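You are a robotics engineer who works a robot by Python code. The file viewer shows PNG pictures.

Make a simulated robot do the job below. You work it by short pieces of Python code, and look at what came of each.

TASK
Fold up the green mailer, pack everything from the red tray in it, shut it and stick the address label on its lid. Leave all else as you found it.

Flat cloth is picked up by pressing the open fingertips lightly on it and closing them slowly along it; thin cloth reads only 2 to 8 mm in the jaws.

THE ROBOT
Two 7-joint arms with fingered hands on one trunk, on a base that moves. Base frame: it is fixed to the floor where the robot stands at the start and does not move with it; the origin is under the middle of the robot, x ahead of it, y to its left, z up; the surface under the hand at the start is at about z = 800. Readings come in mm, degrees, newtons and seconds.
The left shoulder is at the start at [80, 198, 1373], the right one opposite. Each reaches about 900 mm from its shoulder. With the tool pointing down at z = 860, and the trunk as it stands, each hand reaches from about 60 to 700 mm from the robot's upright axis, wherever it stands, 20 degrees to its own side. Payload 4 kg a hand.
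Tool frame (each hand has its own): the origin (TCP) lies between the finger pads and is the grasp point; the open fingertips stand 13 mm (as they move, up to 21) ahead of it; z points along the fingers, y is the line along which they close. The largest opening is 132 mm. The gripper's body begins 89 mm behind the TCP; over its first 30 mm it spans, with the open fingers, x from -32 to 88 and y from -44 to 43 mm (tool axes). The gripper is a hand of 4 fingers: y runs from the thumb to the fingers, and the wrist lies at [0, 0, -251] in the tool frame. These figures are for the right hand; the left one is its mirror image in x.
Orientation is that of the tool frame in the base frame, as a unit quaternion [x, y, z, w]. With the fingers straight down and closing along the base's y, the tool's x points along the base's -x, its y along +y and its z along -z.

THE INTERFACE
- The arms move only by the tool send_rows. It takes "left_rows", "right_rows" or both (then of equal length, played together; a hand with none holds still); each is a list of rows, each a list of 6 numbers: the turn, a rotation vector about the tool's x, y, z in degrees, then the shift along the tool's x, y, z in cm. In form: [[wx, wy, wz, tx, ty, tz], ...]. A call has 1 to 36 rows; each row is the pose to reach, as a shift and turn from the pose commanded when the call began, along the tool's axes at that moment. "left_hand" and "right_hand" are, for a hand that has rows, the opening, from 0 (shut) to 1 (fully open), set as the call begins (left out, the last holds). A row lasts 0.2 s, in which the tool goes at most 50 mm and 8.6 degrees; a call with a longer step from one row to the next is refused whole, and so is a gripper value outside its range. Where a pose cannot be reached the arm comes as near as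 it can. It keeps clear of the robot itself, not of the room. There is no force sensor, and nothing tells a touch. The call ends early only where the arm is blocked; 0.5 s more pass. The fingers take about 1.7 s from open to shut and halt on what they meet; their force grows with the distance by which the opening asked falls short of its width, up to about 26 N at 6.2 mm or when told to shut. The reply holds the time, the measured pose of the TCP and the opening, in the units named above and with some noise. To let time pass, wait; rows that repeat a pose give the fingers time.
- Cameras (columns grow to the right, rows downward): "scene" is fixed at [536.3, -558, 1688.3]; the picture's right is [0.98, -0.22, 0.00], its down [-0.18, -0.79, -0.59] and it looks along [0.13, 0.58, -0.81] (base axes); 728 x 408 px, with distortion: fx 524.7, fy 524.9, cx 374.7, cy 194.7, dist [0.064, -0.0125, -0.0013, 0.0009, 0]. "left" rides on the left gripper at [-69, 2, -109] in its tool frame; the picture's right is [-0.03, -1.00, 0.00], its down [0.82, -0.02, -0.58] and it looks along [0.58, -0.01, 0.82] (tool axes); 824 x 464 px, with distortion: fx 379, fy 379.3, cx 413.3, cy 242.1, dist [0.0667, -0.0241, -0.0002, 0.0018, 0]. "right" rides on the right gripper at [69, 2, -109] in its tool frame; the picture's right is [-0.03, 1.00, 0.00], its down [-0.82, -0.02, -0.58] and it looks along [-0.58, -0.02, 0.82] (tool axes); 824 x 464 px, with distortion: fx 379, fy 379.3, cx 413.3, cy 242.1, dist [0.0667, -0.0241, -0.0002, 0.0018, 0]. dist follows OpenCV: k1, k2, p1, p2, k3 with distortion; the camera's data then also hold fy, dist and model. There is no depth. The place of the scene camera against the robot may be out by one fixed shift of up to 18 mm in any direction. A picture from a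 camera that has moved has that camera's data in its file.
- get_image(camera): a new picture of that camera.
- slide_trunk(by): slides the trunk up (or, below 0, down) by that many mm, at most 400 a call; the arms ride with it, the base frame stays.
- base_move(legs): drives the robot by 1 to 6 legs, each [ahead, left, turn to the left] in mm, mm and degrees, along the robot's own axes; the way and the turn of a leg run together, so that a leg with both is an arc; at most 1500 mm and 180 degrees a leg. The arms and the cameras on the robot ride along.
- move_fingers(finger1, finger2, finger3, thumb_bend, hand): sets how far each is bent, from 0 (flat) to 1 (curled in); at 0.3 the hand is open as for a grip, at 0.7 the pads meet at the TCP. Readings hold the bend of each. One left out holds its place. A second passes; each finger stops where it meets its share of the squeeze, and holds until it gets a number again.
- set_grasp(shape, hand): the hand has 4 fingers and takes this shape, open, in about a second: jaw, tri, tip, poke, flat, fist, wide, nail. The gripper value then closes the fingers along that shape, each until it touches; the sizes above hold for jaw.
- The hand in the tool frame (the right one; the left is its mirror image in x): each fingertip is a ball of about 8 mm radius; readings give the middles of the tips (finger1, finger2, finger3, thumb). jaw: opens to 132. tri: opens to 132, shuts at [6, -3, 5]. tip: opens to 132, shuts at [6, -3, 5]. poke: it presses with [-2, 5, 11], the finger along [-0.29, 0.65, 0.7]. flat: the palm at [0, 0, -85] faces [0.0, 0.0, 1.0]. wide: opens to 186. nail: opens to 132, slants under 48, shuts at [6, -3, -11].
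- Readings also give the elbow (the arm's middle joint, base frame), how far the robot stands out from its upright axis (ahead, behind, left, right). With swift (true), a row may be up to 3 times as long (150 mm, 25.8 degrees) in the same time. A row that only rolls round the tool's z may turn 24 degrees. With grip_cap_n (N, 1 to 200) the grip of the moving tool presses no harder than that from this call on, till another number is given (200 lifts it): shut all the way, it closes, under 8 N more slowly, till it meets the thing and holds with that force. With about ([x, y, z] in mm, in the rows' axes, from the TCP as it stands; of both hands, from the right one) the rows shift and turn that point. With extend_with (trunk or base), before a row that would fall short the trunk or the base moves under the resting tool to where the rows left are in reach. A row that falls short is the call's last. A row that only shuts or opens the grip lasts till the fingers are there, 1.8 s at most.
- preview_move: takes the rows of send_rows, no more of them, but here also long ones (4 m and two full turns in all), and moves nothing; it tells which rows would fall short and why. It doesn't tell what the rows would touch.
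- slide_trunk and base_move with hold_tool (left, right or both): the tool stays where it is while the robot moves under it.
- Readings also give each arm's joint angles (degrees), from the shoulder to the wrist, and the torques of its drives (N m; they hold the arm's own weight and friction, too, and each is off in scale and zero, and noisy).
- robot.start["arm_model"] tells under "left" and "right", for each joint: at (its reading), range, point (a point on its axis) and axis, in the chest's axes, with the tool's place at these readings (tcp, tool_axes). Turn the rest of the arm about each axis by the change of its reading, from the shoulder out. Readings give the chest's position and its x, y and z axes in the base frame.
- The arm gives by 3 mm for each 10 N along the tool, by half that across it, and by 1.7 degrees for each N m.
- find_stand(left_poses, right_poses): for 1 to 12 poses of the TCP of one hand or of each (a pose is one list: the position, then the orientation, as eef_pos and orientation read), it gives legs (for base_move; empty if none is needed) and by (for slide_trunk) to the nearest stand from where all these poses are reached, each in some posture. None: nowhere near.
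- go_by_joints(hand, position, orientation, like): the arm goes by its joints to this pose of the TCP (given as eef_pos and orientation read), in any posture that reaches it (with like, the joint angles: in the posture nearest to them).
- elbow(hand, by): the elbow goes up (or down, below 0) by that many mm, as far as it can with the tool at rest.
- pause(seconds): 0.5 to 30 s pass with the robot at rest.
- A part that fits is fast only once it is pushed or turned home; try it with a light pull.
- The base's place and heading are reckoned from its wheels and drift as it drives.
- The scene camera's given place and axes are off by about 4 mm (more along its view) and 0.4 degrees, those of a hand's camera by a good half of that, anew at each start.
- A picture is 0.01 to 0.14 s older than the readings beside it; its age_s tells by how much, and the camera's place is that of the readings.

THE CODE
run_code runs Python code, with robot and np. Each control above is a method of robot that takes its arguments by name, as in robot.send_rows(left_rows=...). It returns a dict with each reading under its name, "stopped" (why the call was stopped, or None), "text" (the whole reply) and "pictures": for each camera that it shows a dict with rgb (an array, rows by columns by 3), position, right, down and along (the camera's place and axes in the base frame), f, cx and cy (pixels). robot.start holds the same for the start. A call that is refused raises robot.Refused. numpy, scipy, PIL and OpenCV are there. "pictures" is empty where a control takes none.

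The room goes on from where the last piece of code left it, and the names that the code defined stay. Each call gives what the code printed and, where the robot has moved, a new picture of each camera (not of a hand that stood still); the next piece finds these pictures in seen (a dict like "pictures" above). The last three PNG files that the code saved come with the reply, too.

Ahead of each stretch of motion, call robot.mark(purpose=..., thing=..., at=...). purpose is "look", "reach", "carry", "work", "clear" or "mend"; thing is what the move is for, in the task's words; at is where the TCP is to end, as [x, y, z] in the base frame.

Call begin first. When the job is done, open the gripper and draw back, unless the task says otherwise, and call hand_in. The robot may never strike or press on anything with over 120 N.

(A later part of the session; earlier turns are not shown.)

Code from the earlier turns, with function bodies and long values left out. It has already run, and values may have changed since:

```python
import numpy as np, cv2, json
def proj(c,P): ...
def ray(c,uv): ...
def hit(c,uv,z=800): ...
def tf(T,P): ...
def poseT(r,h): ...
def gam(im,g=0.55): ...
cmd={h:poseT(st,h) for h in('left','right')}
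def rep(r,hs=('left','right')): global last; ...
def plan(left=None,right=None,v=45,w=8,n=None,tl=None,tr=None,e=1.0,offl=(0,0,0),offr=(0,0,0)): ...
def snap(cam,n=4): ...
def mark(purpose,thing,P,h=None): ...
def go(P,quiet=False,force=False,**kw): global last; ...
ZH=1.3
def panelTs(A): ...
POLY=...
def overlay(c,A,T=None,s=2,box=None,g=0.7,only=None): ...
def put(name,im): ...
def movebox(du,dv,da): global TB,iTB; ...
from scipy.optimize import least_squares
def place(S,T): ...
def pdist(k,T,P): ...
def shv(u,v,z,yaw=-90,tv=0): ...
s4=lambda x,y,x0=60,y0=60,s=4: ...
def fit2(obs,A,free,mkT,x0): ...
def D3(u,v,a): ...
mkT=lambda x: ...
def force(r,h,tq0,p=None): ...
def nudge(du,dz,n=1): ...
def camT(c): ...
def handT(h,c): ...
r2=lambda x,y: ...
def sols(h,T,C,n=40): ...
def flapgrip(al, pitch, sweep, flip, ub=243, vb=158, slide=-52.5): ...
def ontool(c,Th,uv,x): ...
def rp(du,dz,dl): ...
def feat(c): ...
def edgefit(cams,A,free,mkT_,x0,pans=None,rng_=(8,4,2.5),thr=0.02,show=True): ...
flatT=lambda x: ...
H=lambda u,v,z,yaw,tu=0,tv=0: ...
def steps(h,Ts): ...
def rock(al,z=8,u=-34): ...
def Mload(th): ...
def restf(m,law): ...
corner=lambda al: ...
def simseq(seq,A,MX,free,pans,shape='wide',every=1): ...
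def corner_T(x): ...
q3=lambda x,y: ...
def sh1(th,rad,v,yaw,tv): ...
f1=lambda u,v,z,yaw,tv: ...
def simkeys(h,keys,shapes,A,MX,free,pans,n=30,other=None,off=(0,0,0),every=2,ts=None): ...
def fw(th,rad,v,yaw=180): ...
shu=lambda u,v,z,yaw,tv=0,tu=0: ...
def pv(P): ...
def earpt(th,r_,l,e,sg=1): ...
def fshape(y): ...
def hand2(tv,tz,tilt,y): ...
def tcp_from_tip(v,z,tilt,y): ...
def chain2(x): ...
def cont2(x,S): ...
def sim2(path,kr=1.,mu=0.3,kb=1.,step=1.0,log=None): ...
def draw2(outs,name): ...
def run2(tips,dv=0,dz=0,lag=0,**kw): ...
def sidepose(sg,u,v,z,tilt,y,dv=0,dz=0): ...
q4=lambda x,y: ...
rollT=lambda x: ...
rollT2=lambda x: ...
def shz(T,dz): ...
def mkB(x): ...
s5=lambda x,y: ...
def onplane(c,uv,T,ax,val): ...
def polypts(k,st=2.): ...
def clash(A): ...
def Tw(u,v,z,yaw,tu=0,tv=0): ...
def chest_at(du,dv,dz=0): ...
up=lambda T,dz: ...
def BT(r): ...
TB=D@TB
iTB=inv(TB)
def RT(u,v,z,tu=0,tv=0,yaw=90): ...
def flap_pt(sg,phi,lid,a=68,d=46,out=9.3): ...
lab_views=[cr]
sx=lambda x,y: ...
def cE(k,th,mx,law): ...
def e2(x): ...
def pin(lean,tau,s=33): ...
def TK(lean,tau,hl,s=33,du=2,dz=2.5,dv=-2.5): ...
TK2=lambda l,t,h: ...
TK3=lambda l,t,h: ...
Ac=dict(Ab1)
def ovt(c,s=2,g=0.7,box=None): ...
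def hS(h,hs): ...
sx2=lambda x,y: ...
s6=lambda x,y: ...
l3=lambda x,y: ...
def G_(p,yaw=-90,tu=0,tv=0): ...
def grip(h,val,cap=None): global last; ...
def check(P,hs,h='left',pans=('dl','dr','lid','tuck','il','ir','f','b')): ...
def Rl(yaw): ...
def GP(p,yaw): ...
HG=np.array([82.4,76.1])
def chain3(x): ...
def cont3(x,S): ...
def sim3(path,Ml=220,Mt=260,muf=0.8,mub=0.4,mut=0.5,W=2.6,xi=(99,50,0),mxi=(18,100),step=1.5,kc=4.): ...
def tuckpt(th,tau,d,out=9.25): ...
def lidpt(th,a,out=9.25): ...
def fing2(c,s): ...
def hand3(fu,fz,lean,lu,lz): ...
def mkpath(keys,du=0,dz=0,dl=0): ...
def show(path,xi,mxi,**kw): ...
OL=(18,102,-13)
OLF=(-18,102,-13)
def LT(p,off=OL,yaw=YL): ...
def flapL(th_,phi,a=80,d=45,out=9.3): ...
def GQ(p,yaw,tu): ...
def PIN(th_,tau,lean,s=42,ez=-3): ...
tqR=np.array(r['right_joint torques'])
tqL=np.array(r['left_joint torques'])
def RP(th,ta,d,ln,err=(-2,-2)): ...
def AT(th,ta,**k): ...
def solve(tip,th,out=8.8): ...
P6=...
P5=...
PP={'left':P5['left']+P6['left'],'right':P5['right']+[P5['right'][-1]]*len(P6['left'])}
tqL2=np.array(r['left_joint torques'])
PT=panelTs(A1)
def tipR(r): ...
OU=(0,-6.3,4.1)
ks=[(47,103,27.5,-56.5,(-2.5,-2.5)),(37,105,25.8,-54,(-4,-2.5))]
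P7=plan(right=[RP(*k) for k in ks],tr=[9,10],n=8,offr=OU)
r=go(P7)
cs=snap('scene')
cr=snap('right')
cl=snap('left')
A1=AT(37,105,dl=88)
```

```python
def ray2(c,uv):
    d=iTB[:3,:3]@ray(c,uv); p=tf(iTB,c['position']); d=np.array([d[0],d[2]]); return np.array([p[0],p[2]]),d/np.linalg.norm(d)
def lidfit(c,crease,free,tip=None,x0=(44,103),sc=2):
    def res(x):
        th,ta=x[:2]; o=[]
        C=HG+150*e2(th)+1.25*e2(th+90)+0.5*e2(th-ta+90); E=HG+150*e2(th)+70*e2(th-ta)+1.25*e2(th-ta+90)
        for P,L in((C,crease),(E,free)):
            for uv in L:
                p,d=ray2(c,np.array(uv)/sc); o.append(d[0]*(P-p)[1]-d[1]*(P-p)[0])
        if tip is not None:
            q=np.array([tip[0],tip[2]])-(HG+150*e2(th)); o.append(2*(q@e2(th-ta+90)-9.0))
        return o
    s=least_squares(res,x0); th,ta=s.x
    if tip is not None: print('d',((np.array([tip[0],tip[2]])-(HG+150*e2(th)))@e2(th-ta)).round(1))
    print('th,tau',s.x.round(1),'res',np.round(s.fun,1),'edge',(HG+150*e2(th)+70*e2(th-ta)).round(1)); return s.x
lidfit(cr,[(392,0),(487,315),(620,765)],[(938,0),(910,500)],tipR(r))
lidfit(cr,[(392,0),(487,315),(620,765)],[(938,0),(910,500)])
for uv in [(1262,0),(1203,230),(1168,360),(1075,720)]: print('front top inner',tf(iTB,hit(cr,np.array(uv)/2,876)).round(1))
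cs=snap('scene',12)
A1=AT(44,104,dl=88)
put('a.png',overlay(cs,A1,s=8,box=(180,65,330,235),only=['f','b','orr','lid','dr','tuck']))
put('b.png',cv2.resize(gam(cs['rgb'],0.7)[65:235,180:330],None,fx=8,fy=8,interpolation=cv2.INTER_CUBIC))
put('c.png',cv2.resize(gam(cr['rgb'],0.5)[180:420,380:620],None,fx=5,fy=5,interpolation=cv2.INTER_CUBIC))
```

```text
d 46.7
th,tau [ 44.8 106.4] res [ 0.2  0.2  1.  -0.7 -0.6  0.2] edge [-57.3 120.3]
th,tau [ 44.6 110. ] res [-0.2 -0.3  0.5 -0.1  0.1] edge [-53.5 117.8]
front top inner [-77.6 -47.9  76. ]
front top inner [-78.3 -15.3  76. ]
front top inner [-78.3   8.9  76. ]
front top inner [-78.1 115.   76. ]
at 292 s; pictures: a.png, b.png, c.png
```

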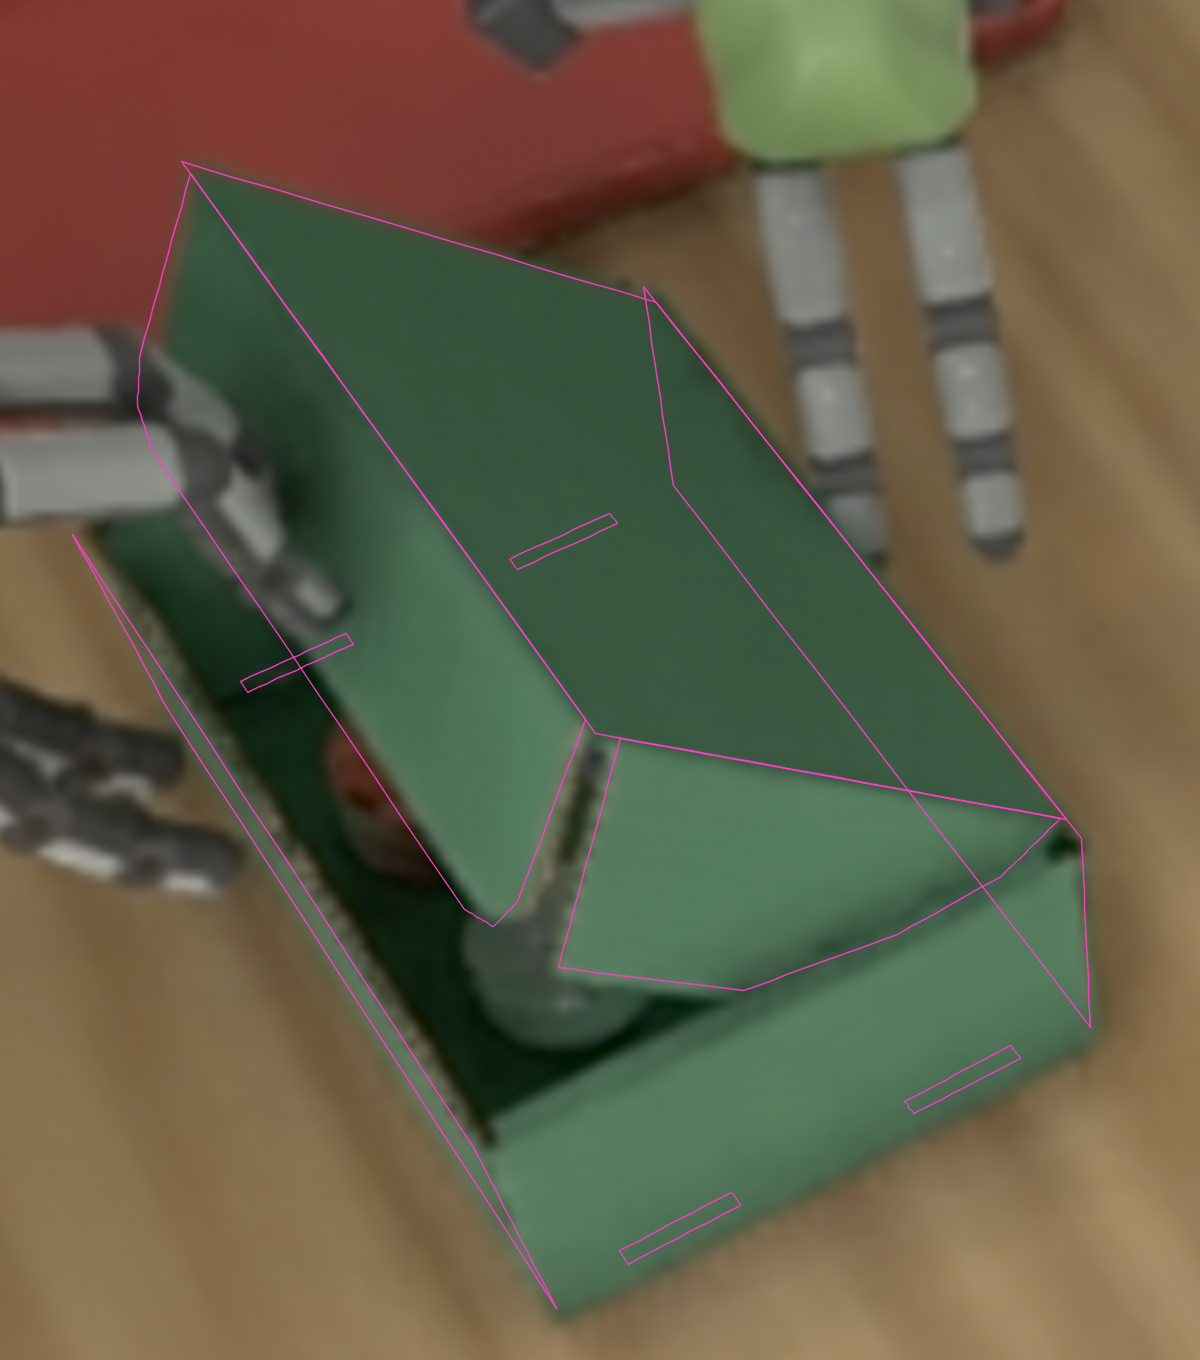

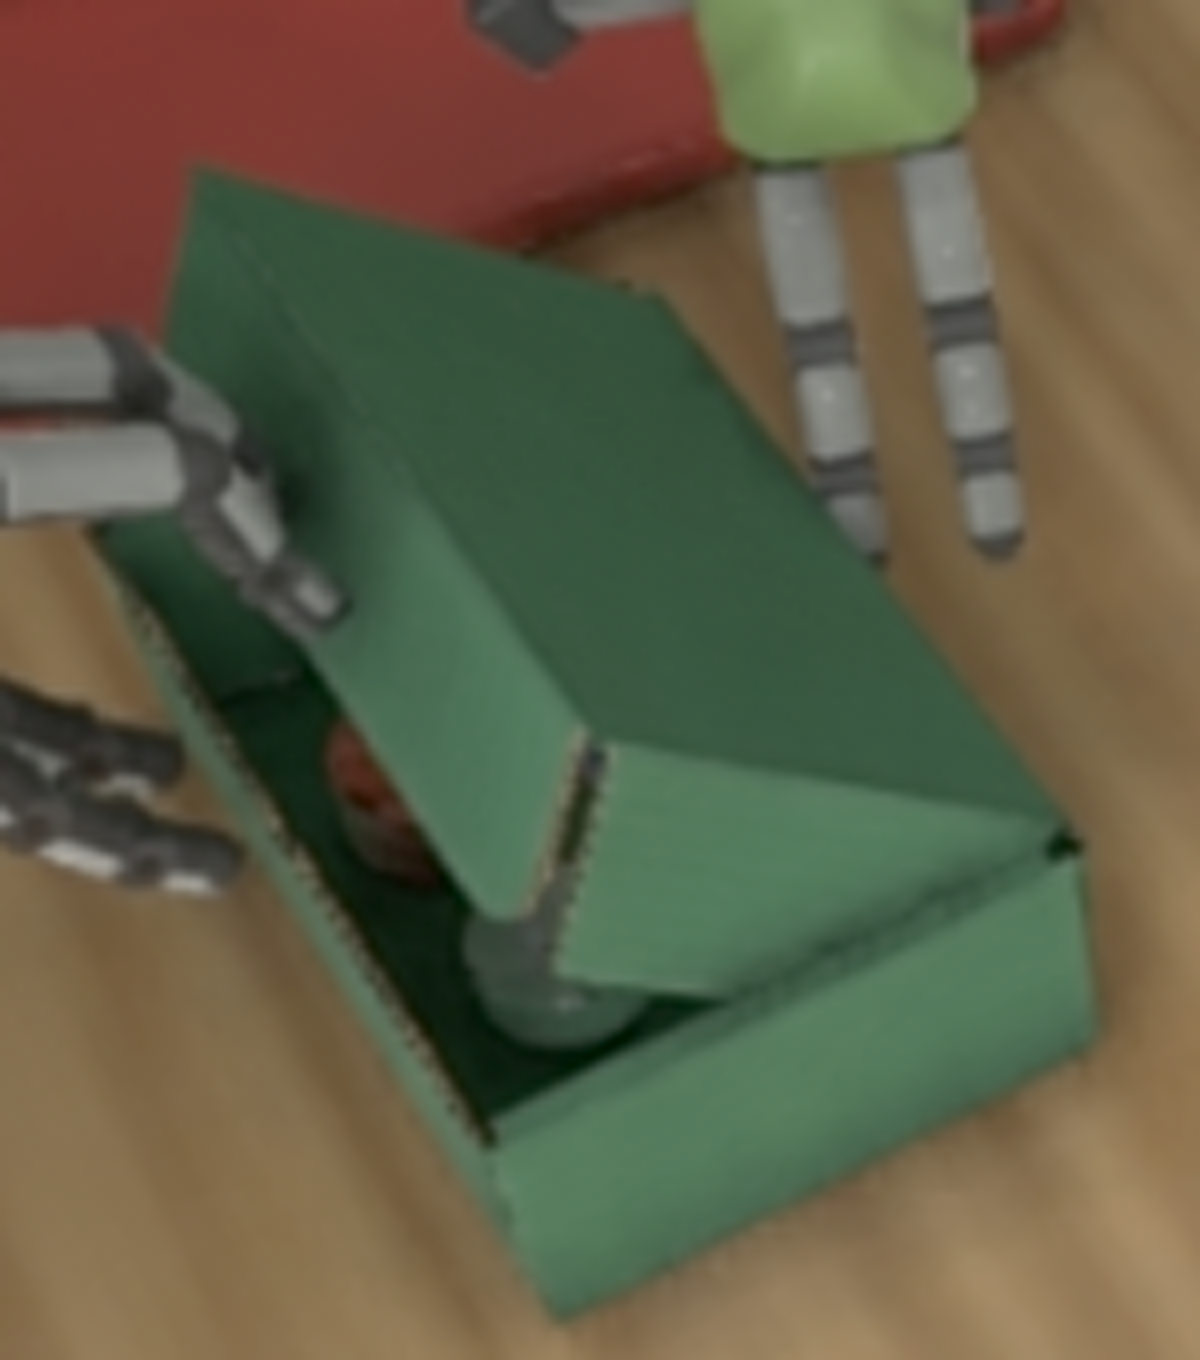

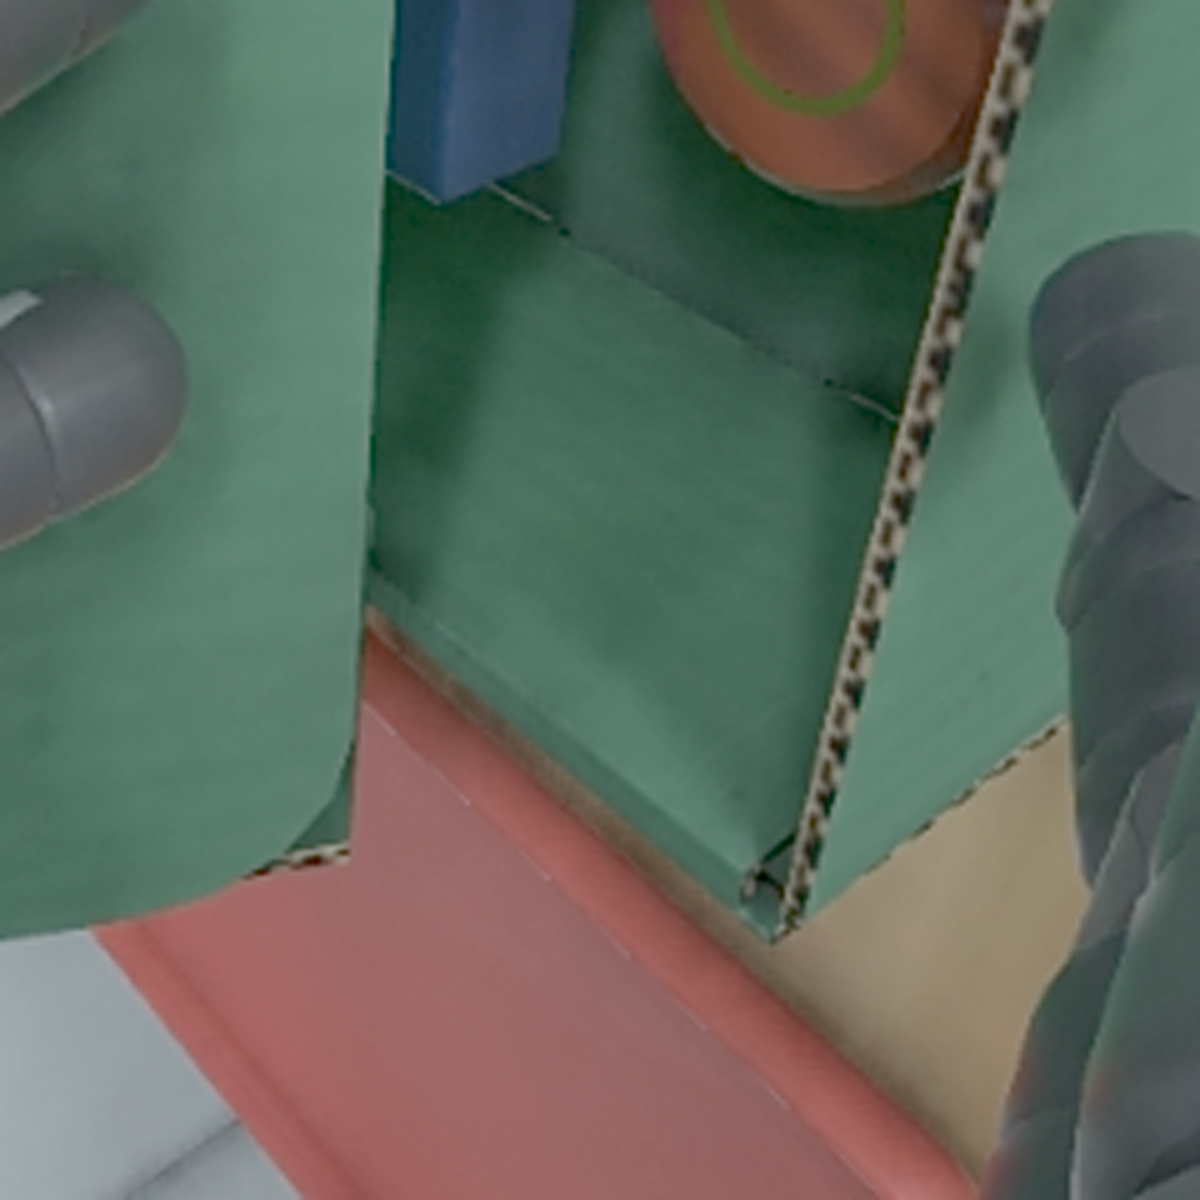

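```python
OU=(0,-5,3)
def LP(th,a=85,v=22,out=9.25): 
    p=lidpt(th,a,out); return LT([p[0],v,p[1]],OLF)
tip0=tf(iTB@cmd['right'],OU); print(tip0.round(1),tipR(r).round(1))
E=(-1.3,-3)
Rh=RP(44.5,104,46.5,-54,E); print(tf(Rh,OU).round(1))
Pa=plan(left=[LT([98,18,72],OLF),LT([88,20,102],OLF),LP(44.5,68,out=22),LP(44.5,84,out=12)],right=[Rh],tl=[1,1,1.3,1],n=7,offl=OLF,offr=OU)
sv=dict(cmd); cmd.update({h:Pa[h][-1] for h in Pa})
# left aims ~2.5 deg ahead of the lid for the give of finger and arm
Pb=plan(left=[LP(39.5),LP(34),LP(28.5)],right=[RP(42,104,40.5,-54,E),RP(36.5,104.5,37,-53,E),RP(31,105,34,-52,(-2,-3))],tl=[1.2,1,1],tr=[1.2,1,1],n=8,offl=OLF,offr=OU)
cmd.update(sv)
P8={h:Pa[h]+Pb[h] for h in Pa}
Asv=dict(Ac); PT=panelTs(AT(44.5,105))
for a,b in zip(P8['left'],P8['right']):
    S=place(hS('left',102),iTB@a)
    print(tf(iTB@a,OLF).round(1),tf(iTB@b,OU).round(1),{k:int((pdist(k,PT[k],S[:,:3])-S[:,3]).min()) for k in ('lid','ol','b')})
print(pv(P8))
```

```text
[-53.3   9.5 148. ] [-54.2  11.4 145.1]
[-54.9   9.5 148.9]
[92.9 14.1 60. ] [-53.4   9.5 148.1] {'lid': 3, 'ol': 66, 'b': 2}
[97.2 15.  70.8] [-53.7   9.5 148.2] {'lid': 6, 'ol': 74, 'b': 5}
[90.4 16.4 93. ] [-53.9   9.5 148.4] {'lid': 8, 'ol': 82, 'b': 9}
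[ 73.7  18.1 117.8] [-54.2   9.5 148.5] {'lid': 14, 'ol': 94, 'b': 33}
[ 49.5  19.  137.1] [-54.5   9.5 148.7] {'lid': 11, 'ol': 104, 'b': 51}
[ 34.7  19.1 141.1] [-54.7   9.5 148.8] {'lid': 3, 'ol': 102, 'b': 57}
[ 30.1  19.  141.5] [-54.9   9.5 148.9] {'lid': 0, 'ol': 101, 'b': 58}
[ 28.7  19.  140.6] [-54.9   9.5 148.8] {'lid': -1, 'ol': 100, 'b': 58}
[ 25.4  19.  138.2] [-54.9   9.5 148.6] {'lid': -5, 'ol': 98, 'b': 57}
[ 22.3  19.  135.7] [-54.9   9.5 148.1] {'lid': -8, 'ol': 96, 'b': 55}
[ 19.6  19.  133. ] [-56.2   9.5 145.2] {'lid': -9, 'ol': 93, 'b': 54}
[ 17.   19.  130.1] [-58.8   9.5 139. ] {'lid': -9, 'ol': 91, 'b': 53}
[ 14.6  19.  127.2] [-60.5   9.5 133.8] {'lid': -9, 'ol': 88, 'b': 52}
[ 12.2  19.  124.1] [-61.9   9.5 128.5] {'lid': -8, 'ol': 85, 'b': 51}
[ 11.3  19.  122.8] [-62.4   9.5 126.2] {'lid': -9, 'ol': 84, 'b': 50}
every row is in reach
at 292 s; pictures: scene
```

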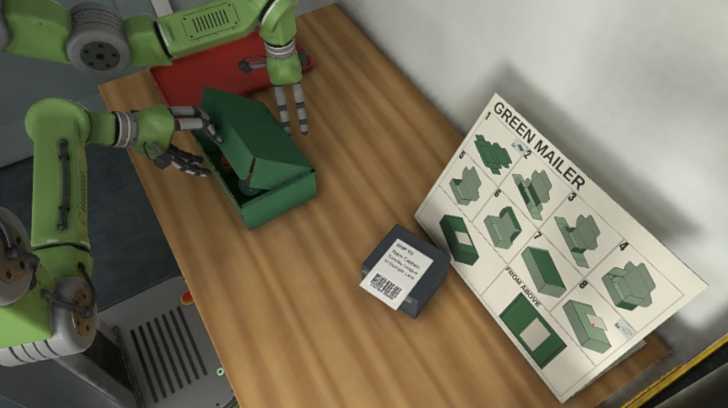

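```python
mark('work','mailer lid',P8,'left')
r=go(P8)
print(r['right_fingertips'],r['left_fingertips'],force(r,'right',tqR),force(r,'left',tqL))
cs=snap('scene'); cr=snap('right'); cl=snap('left')
A1=AT(30,105,dl=88)
put('a.png',overlay(cs,A1,s=4,box=(150,0,400,250)))
put('b.png',overlay(cr,A1,s=2))
put('c.png',overlay(cl,A1,s=2))
```

```text
t 295.7 stopped None chest [50.0, 47.8, 1349.3]
left box [ 67.2 108.9 112.2] err [0.9 2.1 2.4] [-0.   0.5  0.2] w 185.6 q [-12 -14  62  61 126 140  29] tq [-1.2, 7.54, 10.55, 5.01, 0.13, 0.02, -0.02]
   tips [[12.6, 20.7, 125.4], [44.8, 7.1, 124.6], [121.9, 197.5, 124.9], [86.9, 209.9, 125.9]]
right box [-70.8  12.5 118.8] err [-2.9  3.  -5.3] [-0.5  0.1 -0.4] w 60.8 q [-71 -39  30 111 102  98  38] tq [0.71, 2.14, 8.14, 6.13, -1.28, -1.26, 0.01]
   tips [[-111.4, -5.4, 57.8], [-111.3, 30.5, 57.2], [-66.3, 30.5, 119.0], [-67.6, -7.1, 119.1]]
[[17.7, 73.1, 5.8], [-18.2, 73.5, 5.9], [-18.0, -3.0, 3.2], [19.6, -2.1, 2.5]] [[-18.0, 102.3, -12.6], [17.0, 102.9, -12.1], [17.8, -102.5, -13.3], [-19.3, -101.0, -14.0]] (array([ 1.63803352, -3.73287559,  0.49779632]), array([-1. , -2.2, -2.1,  0.5, -0.2, -0.8,  0. ])) (array([-0.42743375, -0.33733799, -6.40505244]), array([ 0. ,  0.2, -0.2,  0.1, -0. ,  0. , -0.3]))
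at 296 s; pictures: scene, right, left, a.png, b.png, c.png
```

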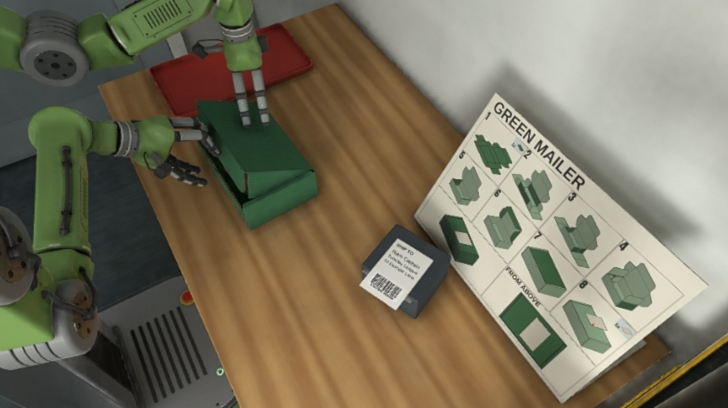

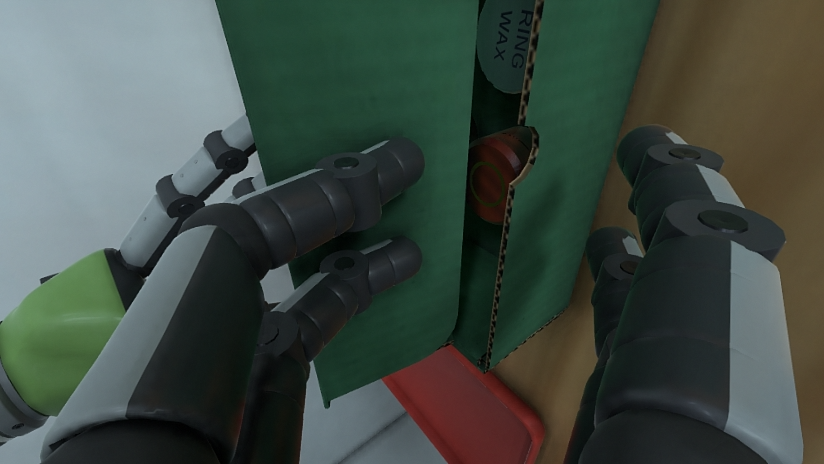

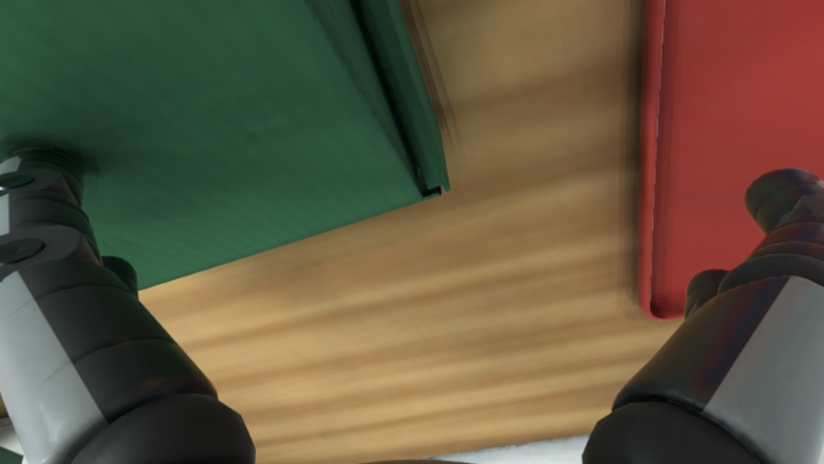

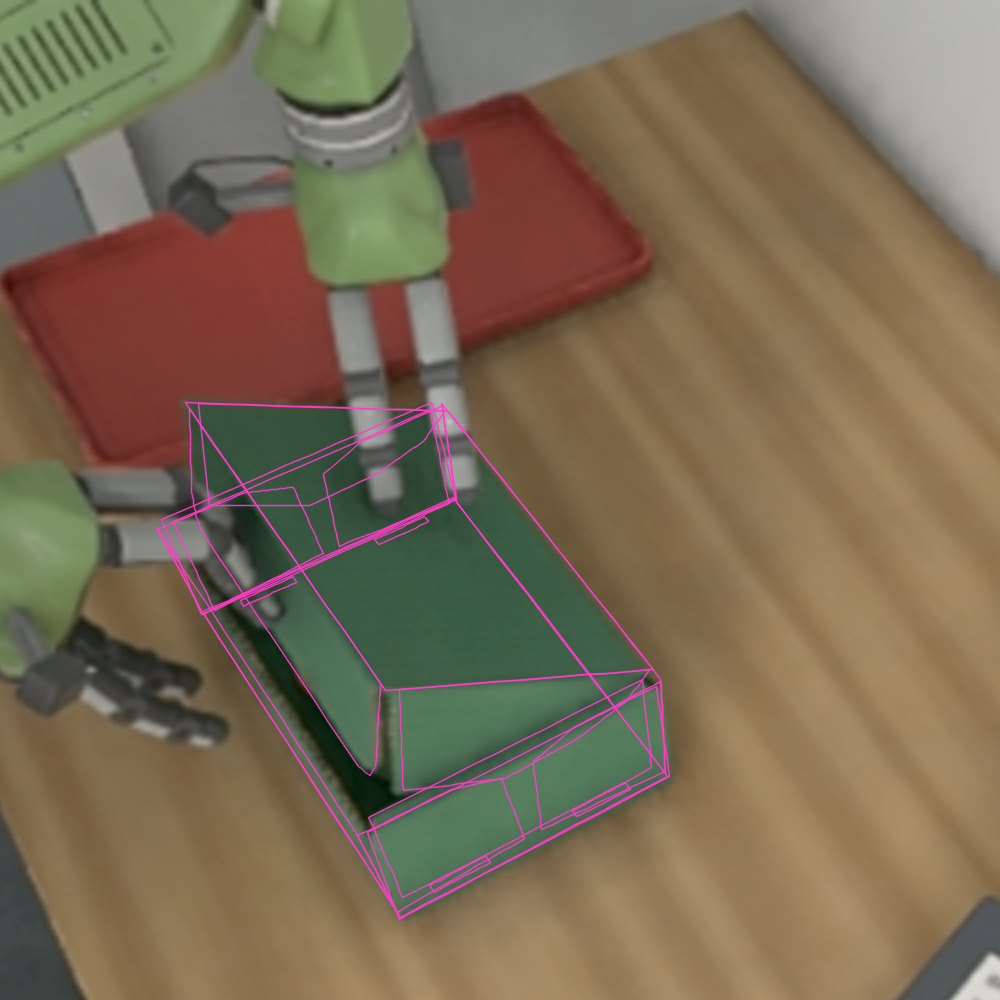

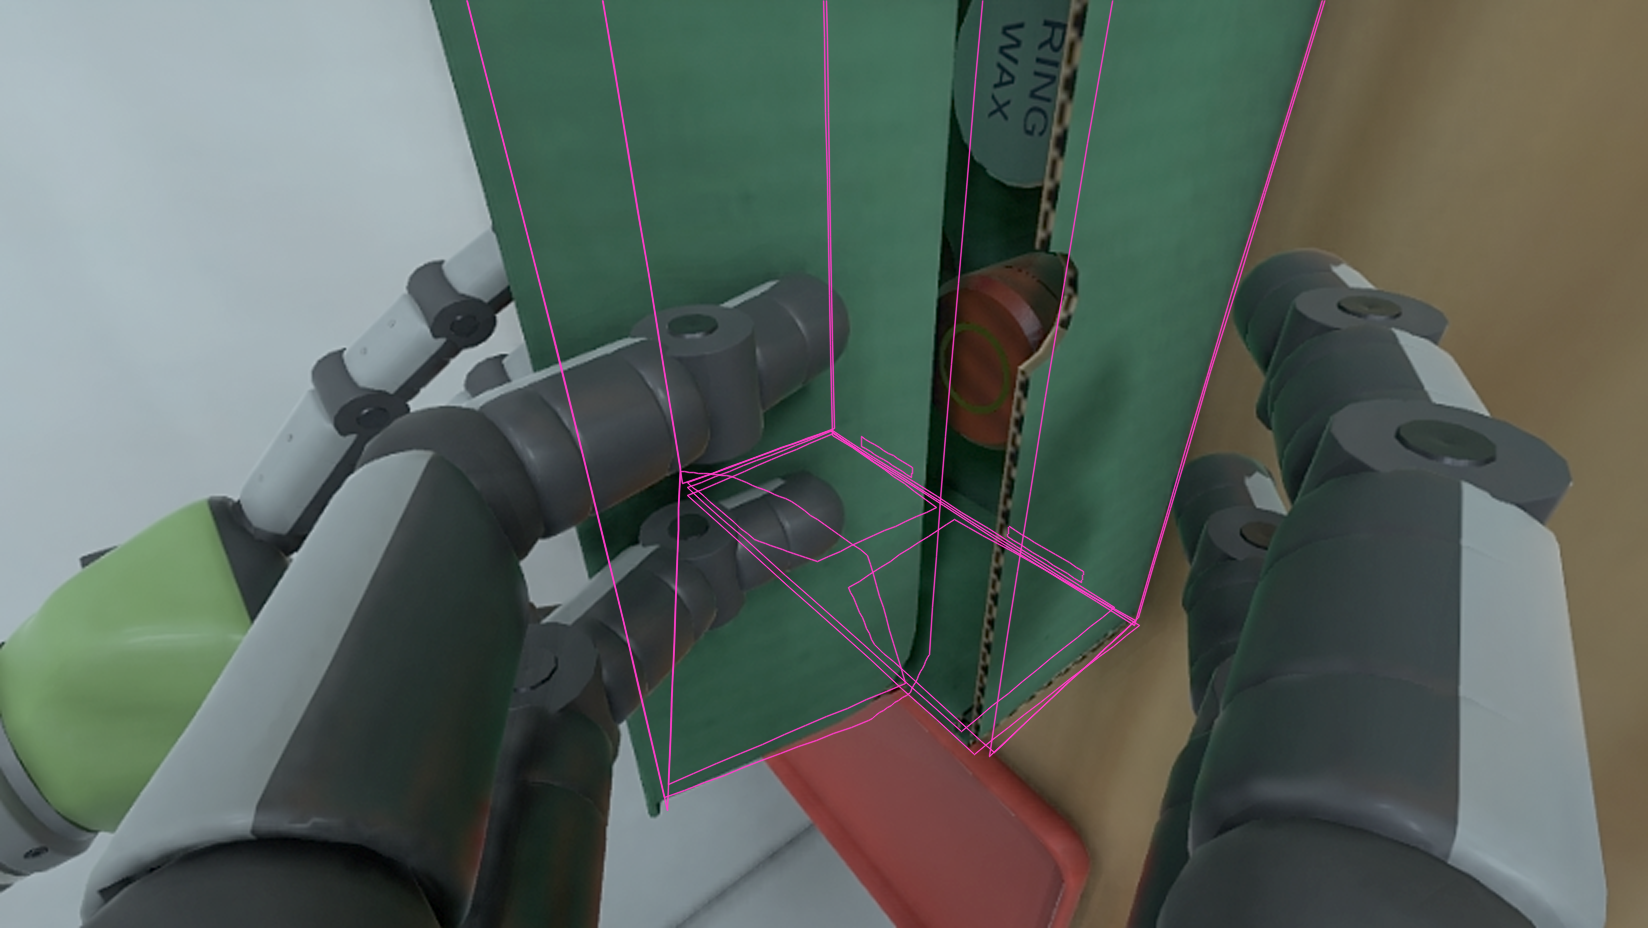

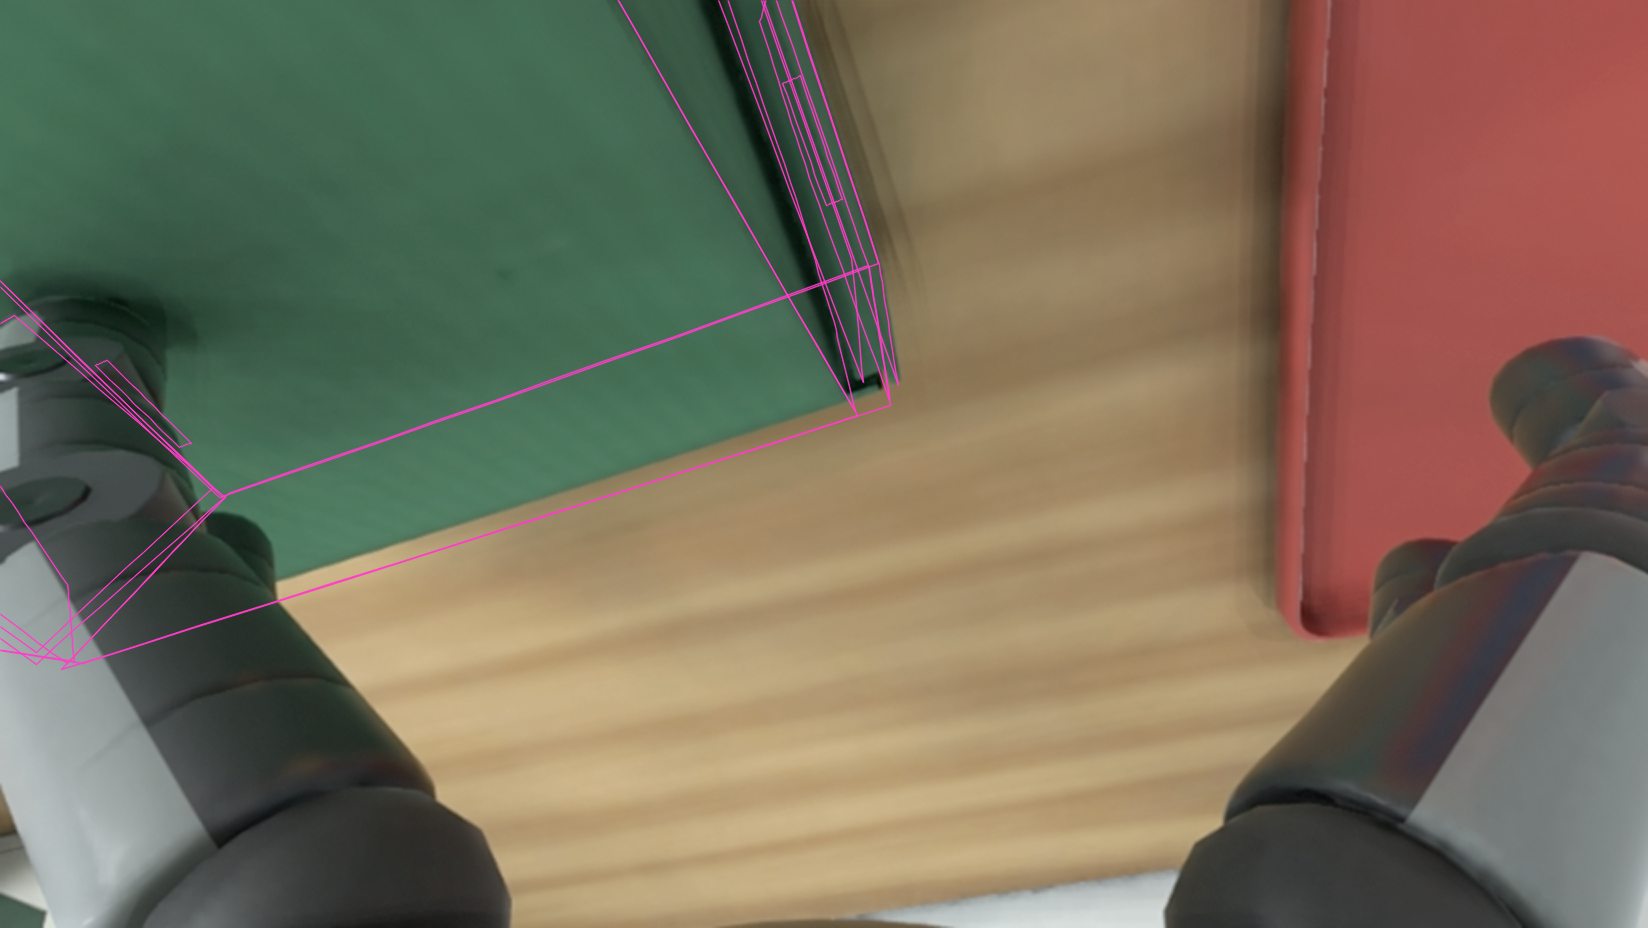

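```python
for uv in [(880,392),(560,492),(290,580)]: print('hinge outer',tf(iTB,hit(cl,np.array(uv)/2,877.5)).round(1))
for uv in [(1070,0),(1037,245),(1017,375),(972,735)]: print('front top inner',tf(iTB,hit(cr,np.array(uv)/2,876)).round(1))
HG=np.array([78.0,76.2])
lidfit(cr,[(430,0),(510,290),(650,810)],[(958,0),(925,520)],tipR(r),x0=(30,105))
lidfit(cr,[(430,0),(510,290),(650,810)],[(958,0),(925,520)],None,x0=(30,105))
print(tipR(r))
tl_=tf(iTB@poseT(r,'left'),r['left_fingertips'][0]); q=np.array([tl_[0],tl_[2]])-HG; print(tl_, np.linalg.norm(q), np.degrees(np.arctan2(q[1],-q[0]))-np.degrees(np.arcsin(9/np.linalg.norm(q))))
```

```text
hinge outer [ 78.1 116.6  77.5]
hinge outer [77.1 39.1 77.5]
hinge outer [ 77.4 -36.8  77.5]
front top inner [-75.5 -49.6  76. ]
front top inner [-76.  -15.3  76. ]
front top inner [-75.6   9.1  76. ]
front top inner [-76.2 115.5  76. ]
d 38.7
th,tau [ 31.7 109.7] res [ 0.4  0.2  0.6 -1.1 -0.6  0.9] edge [-64.2  86.4]
th,tau [ 31.5 111.3] res [-0.  -0.2  0.2 -0.2  0.2] edge [-62.2  85.7]
[-66.94953992  11.65917081 119.05459185]
[ 12.55922616  20.6540561  125.35343078] 81.84469829196715 30.597435890371557
at 296 s; pictures: none, as the robot has not moved
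```

```python
cs=snap('scene',16)
put('a.png',cv2.resize(gam(cs['rgb'],0.8)[210:330,345:465],None,fx=10,fy=10,interpolation=cv2.INTER_CUBIC))
print(len(lab_views))
ims=[]
for c in lab_views:
    print(tf(iTB,c['position']).round(), (iTB[:3,:3]@c['along']).round(2))
put('b.png',np.vstack([np.hstack([gam(c['rgb'],0.8) for c in (lab_views+lab_views)[i:i+2]]) for i in (0,2)]))
put('c.png',cv2.resize(gam(cs['rgb'],0.9)[80:408,400:728],None,fx=4,fy=4,interpolation=cv2.INTER_CUBIC))
```

```text
6
[  49. -257.  243.] [ 0.46 -0.02 -0.89]
[  -5. -256.  246.] [ 0.55 -0.02 -0.84]
[ -35. -255.  240.] [ 0.58 -0.02 -0.82]
[ -58. -255.  239.] [ 0.58 -0.02 -0.81]
[-111. -229.  240.] [ 0.57 -0.1  -0.82]
[ -37. -252.  260.] [ 0.57 -0.02 -0.82]
at 296 s; pictures: a.png, b.png, c.png
```

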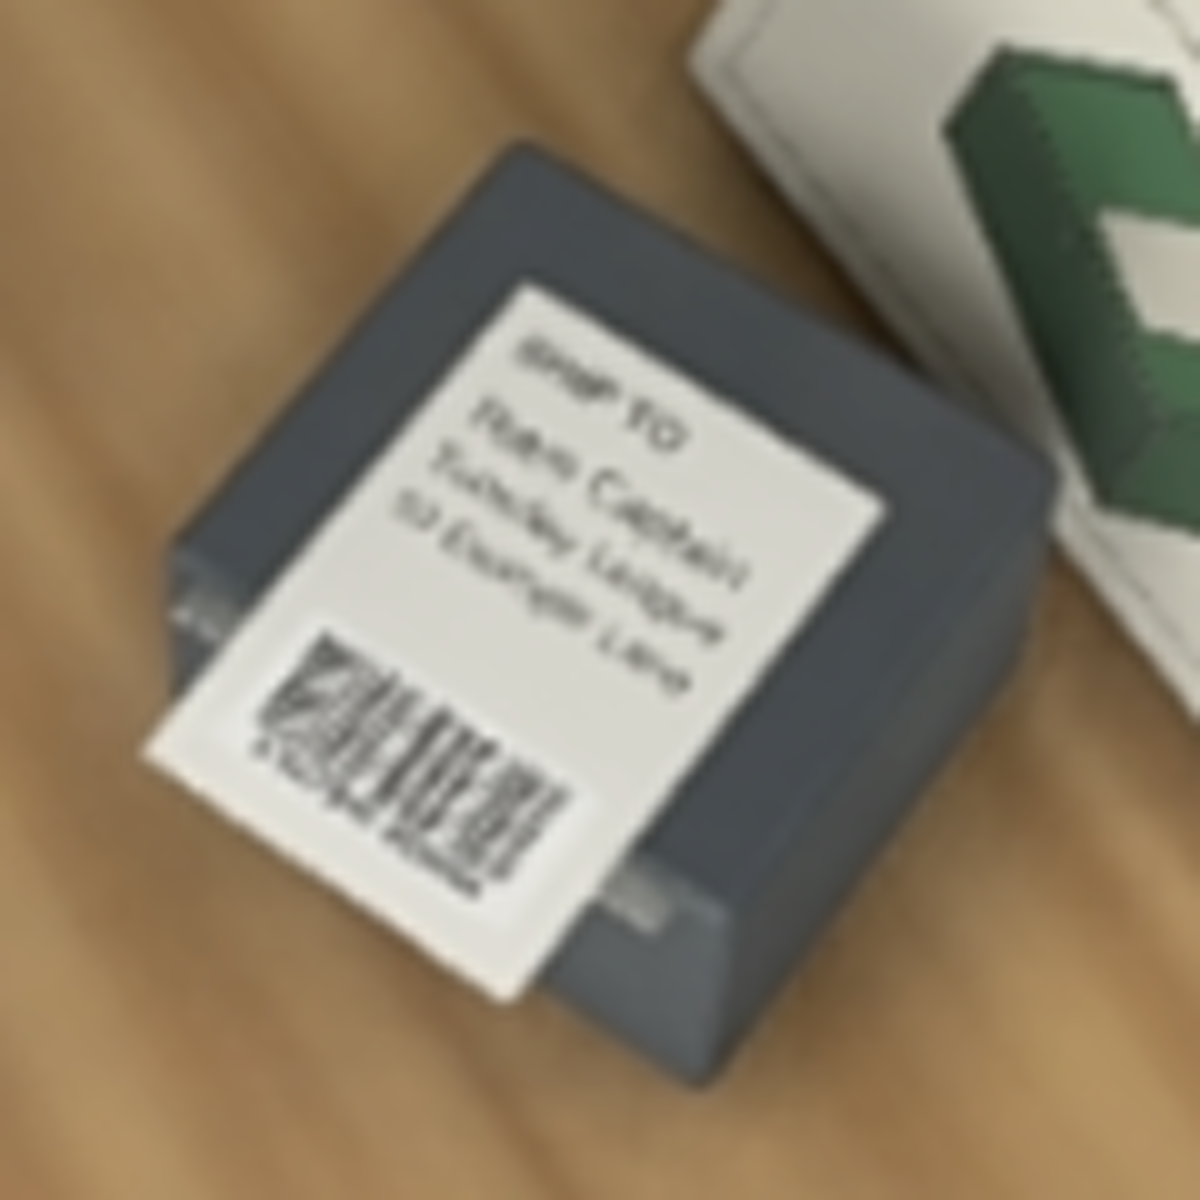

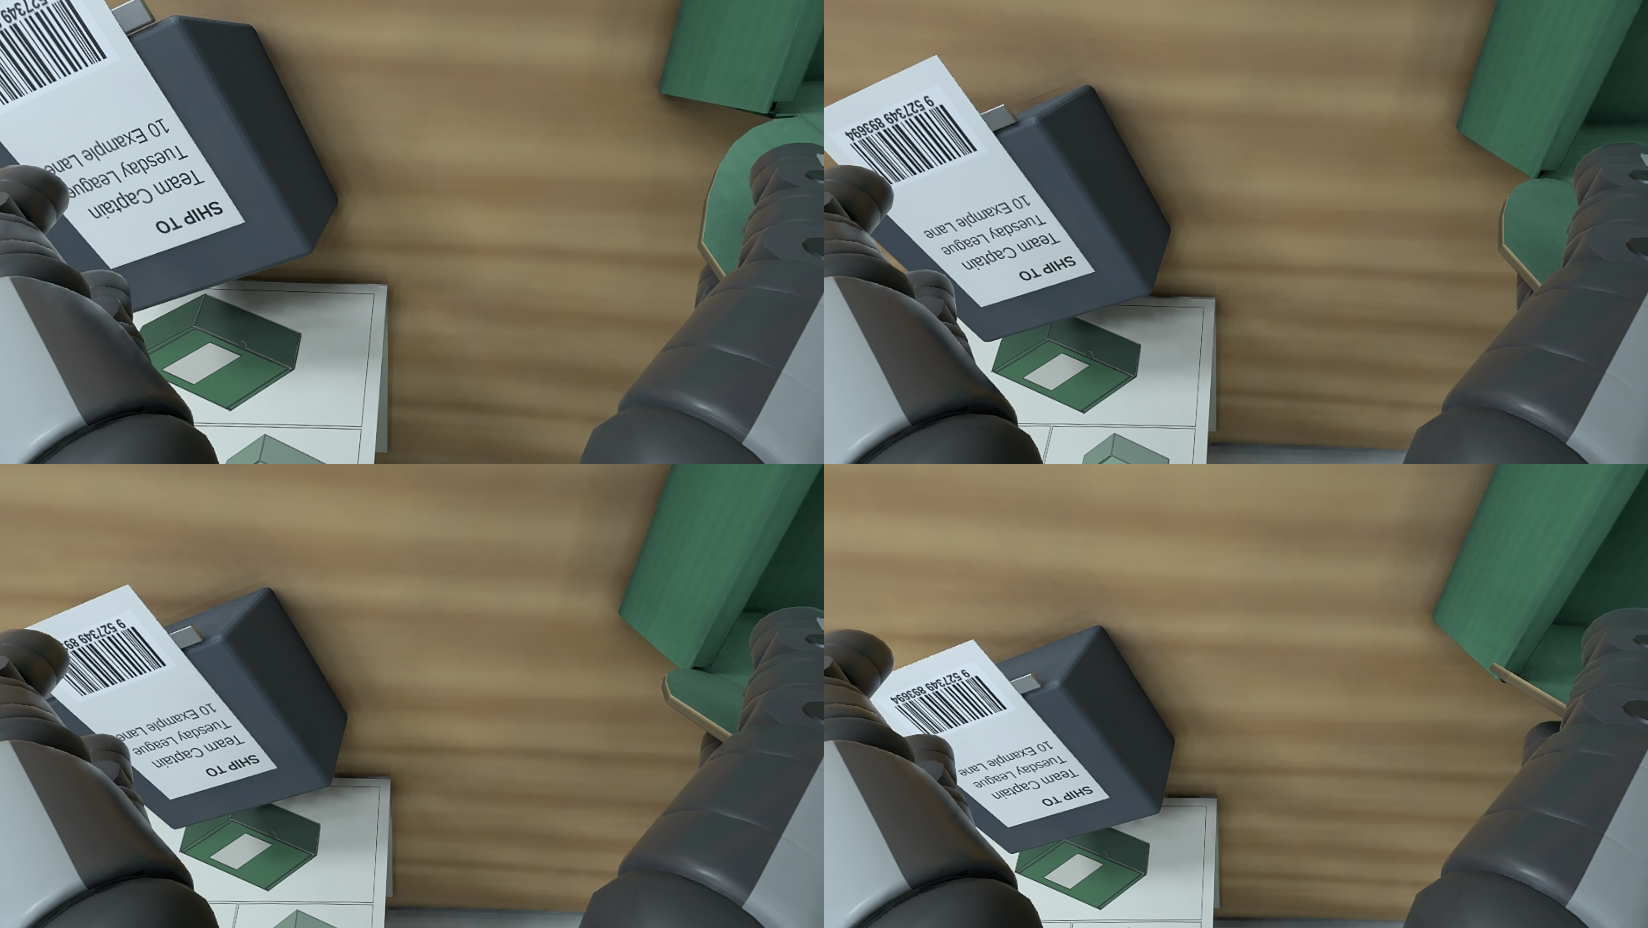

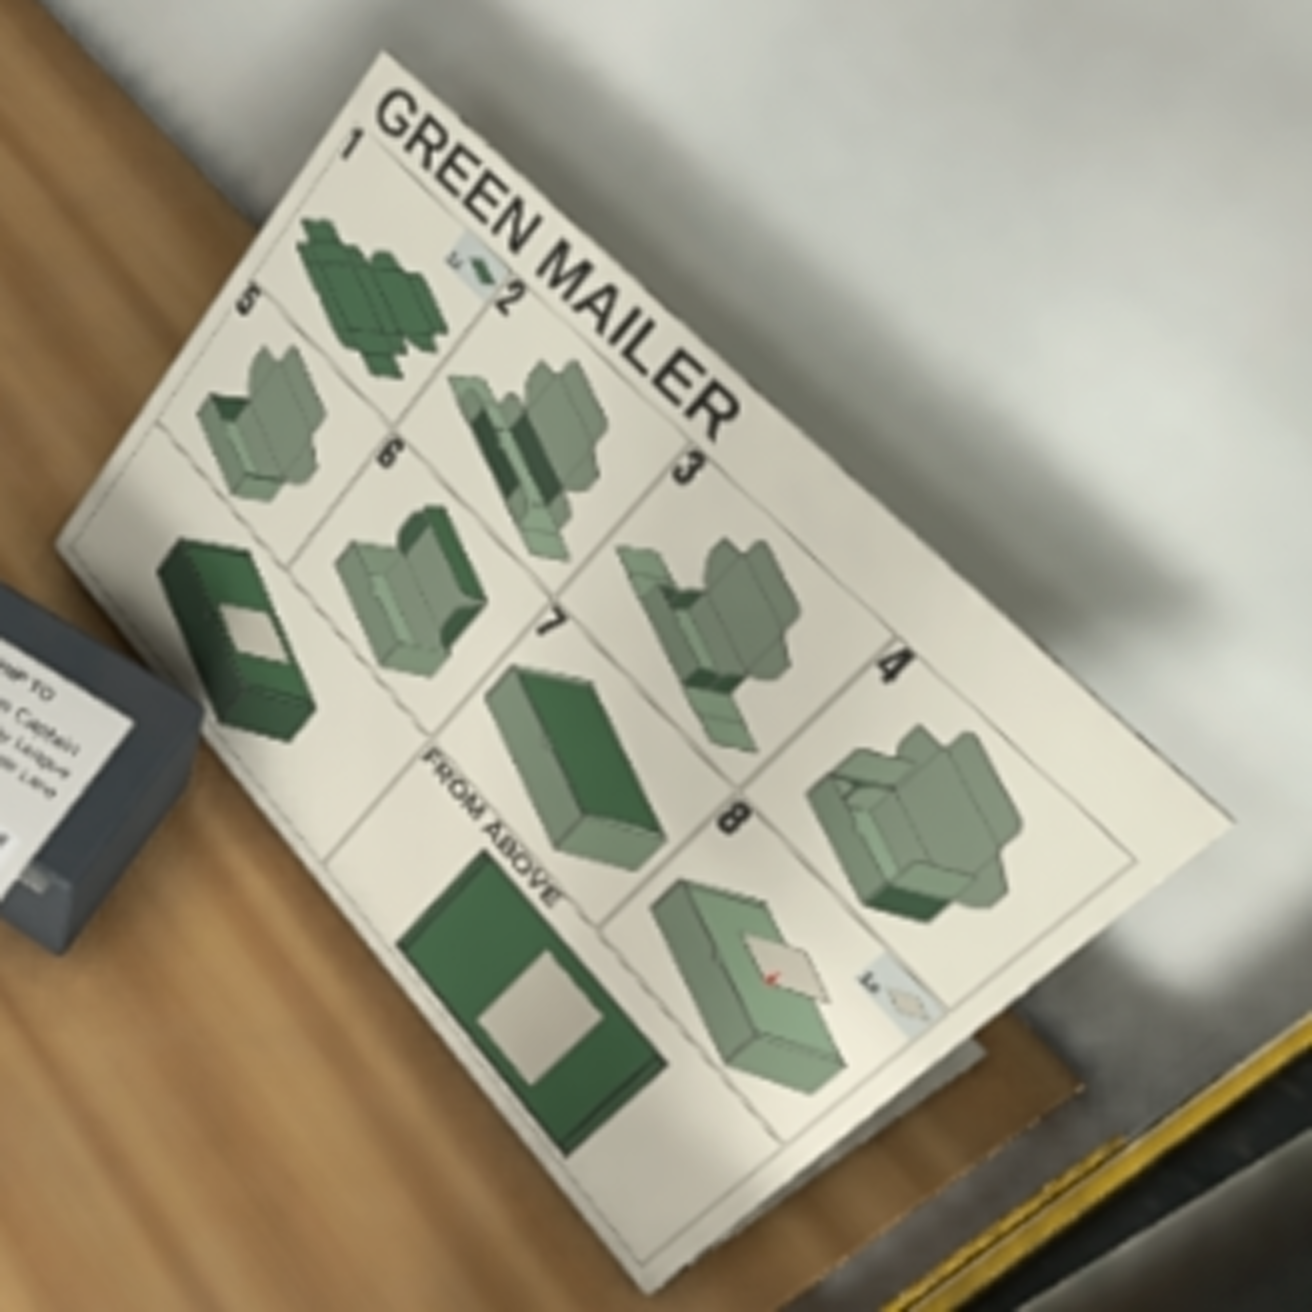

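```python
s10=lambda x,y:np.array([345+x/10-0.45,210+y/10-0.45])
L=lab_views
obsL={'A':[(L[1],(113,55.5)),(L[2],(128,121)),(L[3],(149,176)),(L[5],(152.5,114)),(cs,s10(141,753))],
'C':[(L[0],(244.5,222)),(L[1],(271,271.5)),(L[2],(276.5,304)),(L[3],(285,334)),(L[5],(283.5,285)),(cs,s10(524,281))],
'D':[(L[0],(113,268)),(L[1],(157,306)),(L[2],(170.5,335)),(L[3],(184,362)),(L[5],(185.5,315)),(cs,s10(887,505))]}
def tri2(ob):
    s=least_squares(lambda p:np.concatenate([(proj(c,p)-np.array(uv))*np.linalg.norm(p-c['position'])/c['f'] for c,uv in ob]),tf(TB,[80,-380,65]))
    return tf(iTB,s.x),s.fun.round(1)
LC={}
for k,ob in obsL.items():
    p,res=tri2(ob); p2,res2=tri2(ob[:-1]); LC[k]=p
    print(k,p.round(1),res,'| hand only',p2.round(1),res2)
for z in (60,65,70):
    Q={k:tf(iTB,hit(cs,s10(*uv),800+z)) for k,uv in dict(A=(141,753),B=(508,1006),C=(524,281),D=(887,505)).items()}
    print(z,{k:v[:2].round(1).tolist() for k,v in Q.items()},[round(np.linalg.norm(Q[a]-Q[b]),1) for a,b in('AB','CD','AC','BD')])
put('a.png',cv2.resize(gam(L[4]['rgb'],0.8),None,fx=2,fy=2,interpolation=cv2.INTER_CUBIC))
put('b.png',cv2.resize(gam(L[1]['rgb'],0.7)[20:360,0:400],None,fx=4,fy=4,interpolation=cv2.INTER_CUBIC))
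```

```text
A [  16.1 -377.4   77.3] [-0.4  0.7  0.9 -0.3 -0.6 -1.  -0.2 -0.1  0.3 -0.7] | hand only [  15.3 -375.    80.7] [-0.6 -0.   1.   0.  -0.4 -0.1  0.1  0.1]
C [ 123.1 -339.5   78.6] [ 0.7 -0.4 -0.9  0.7  0.6  0.2 -0.5 -0.6  0.1  0.5 -0.2  0.3] | hand only [ 122.7 -339.3   78.9] [ 0.7 -0.6 -0.9  0.6  0.6  0.2 -0.5 -0.6  0.1  0.4]
D [ 149.3 -411.6   76.9] [ 0.4 -0.2 -0.1  1.   0.6 -0.2 -0.7 -0.5 -0.3  0.2 -0.3  0.2] | hand only [ 148.5 -410.8   77.8] [ 0.2 -0.6 -0.1  0.9  0.7 -0.2 -0.6 -0.3 -0.3  0.2]
60 {'A': [19.8, -370.6], 'B': [45.1, -444.3], 'C': [130.6, -330.6], 'D': [156.8, -405.2]} [np.float64(78.0), np.float64(79.0), np.float64(117.8), np.float64(118.4)]
65 {'A': [18.5, -372.7], 'B': [43.7, -446.0], 'C': [128.7, -333.0], 'D': [154.7, -407.1]} [np.float64(77.5), np.float64(78.5), np.float64(117.1), np.float64(117.7)]
70 {'A': [17.3, -374.9], 'B': [42.2, -447.7], 'C': [126.7, -335.4], 'D': [152.6, -409.0]} [np.float64(77.0), np.float64(78.0), np.float64(116.4), np.float64(116.9)]
at 296 s; pictures: a.png, b.png
```

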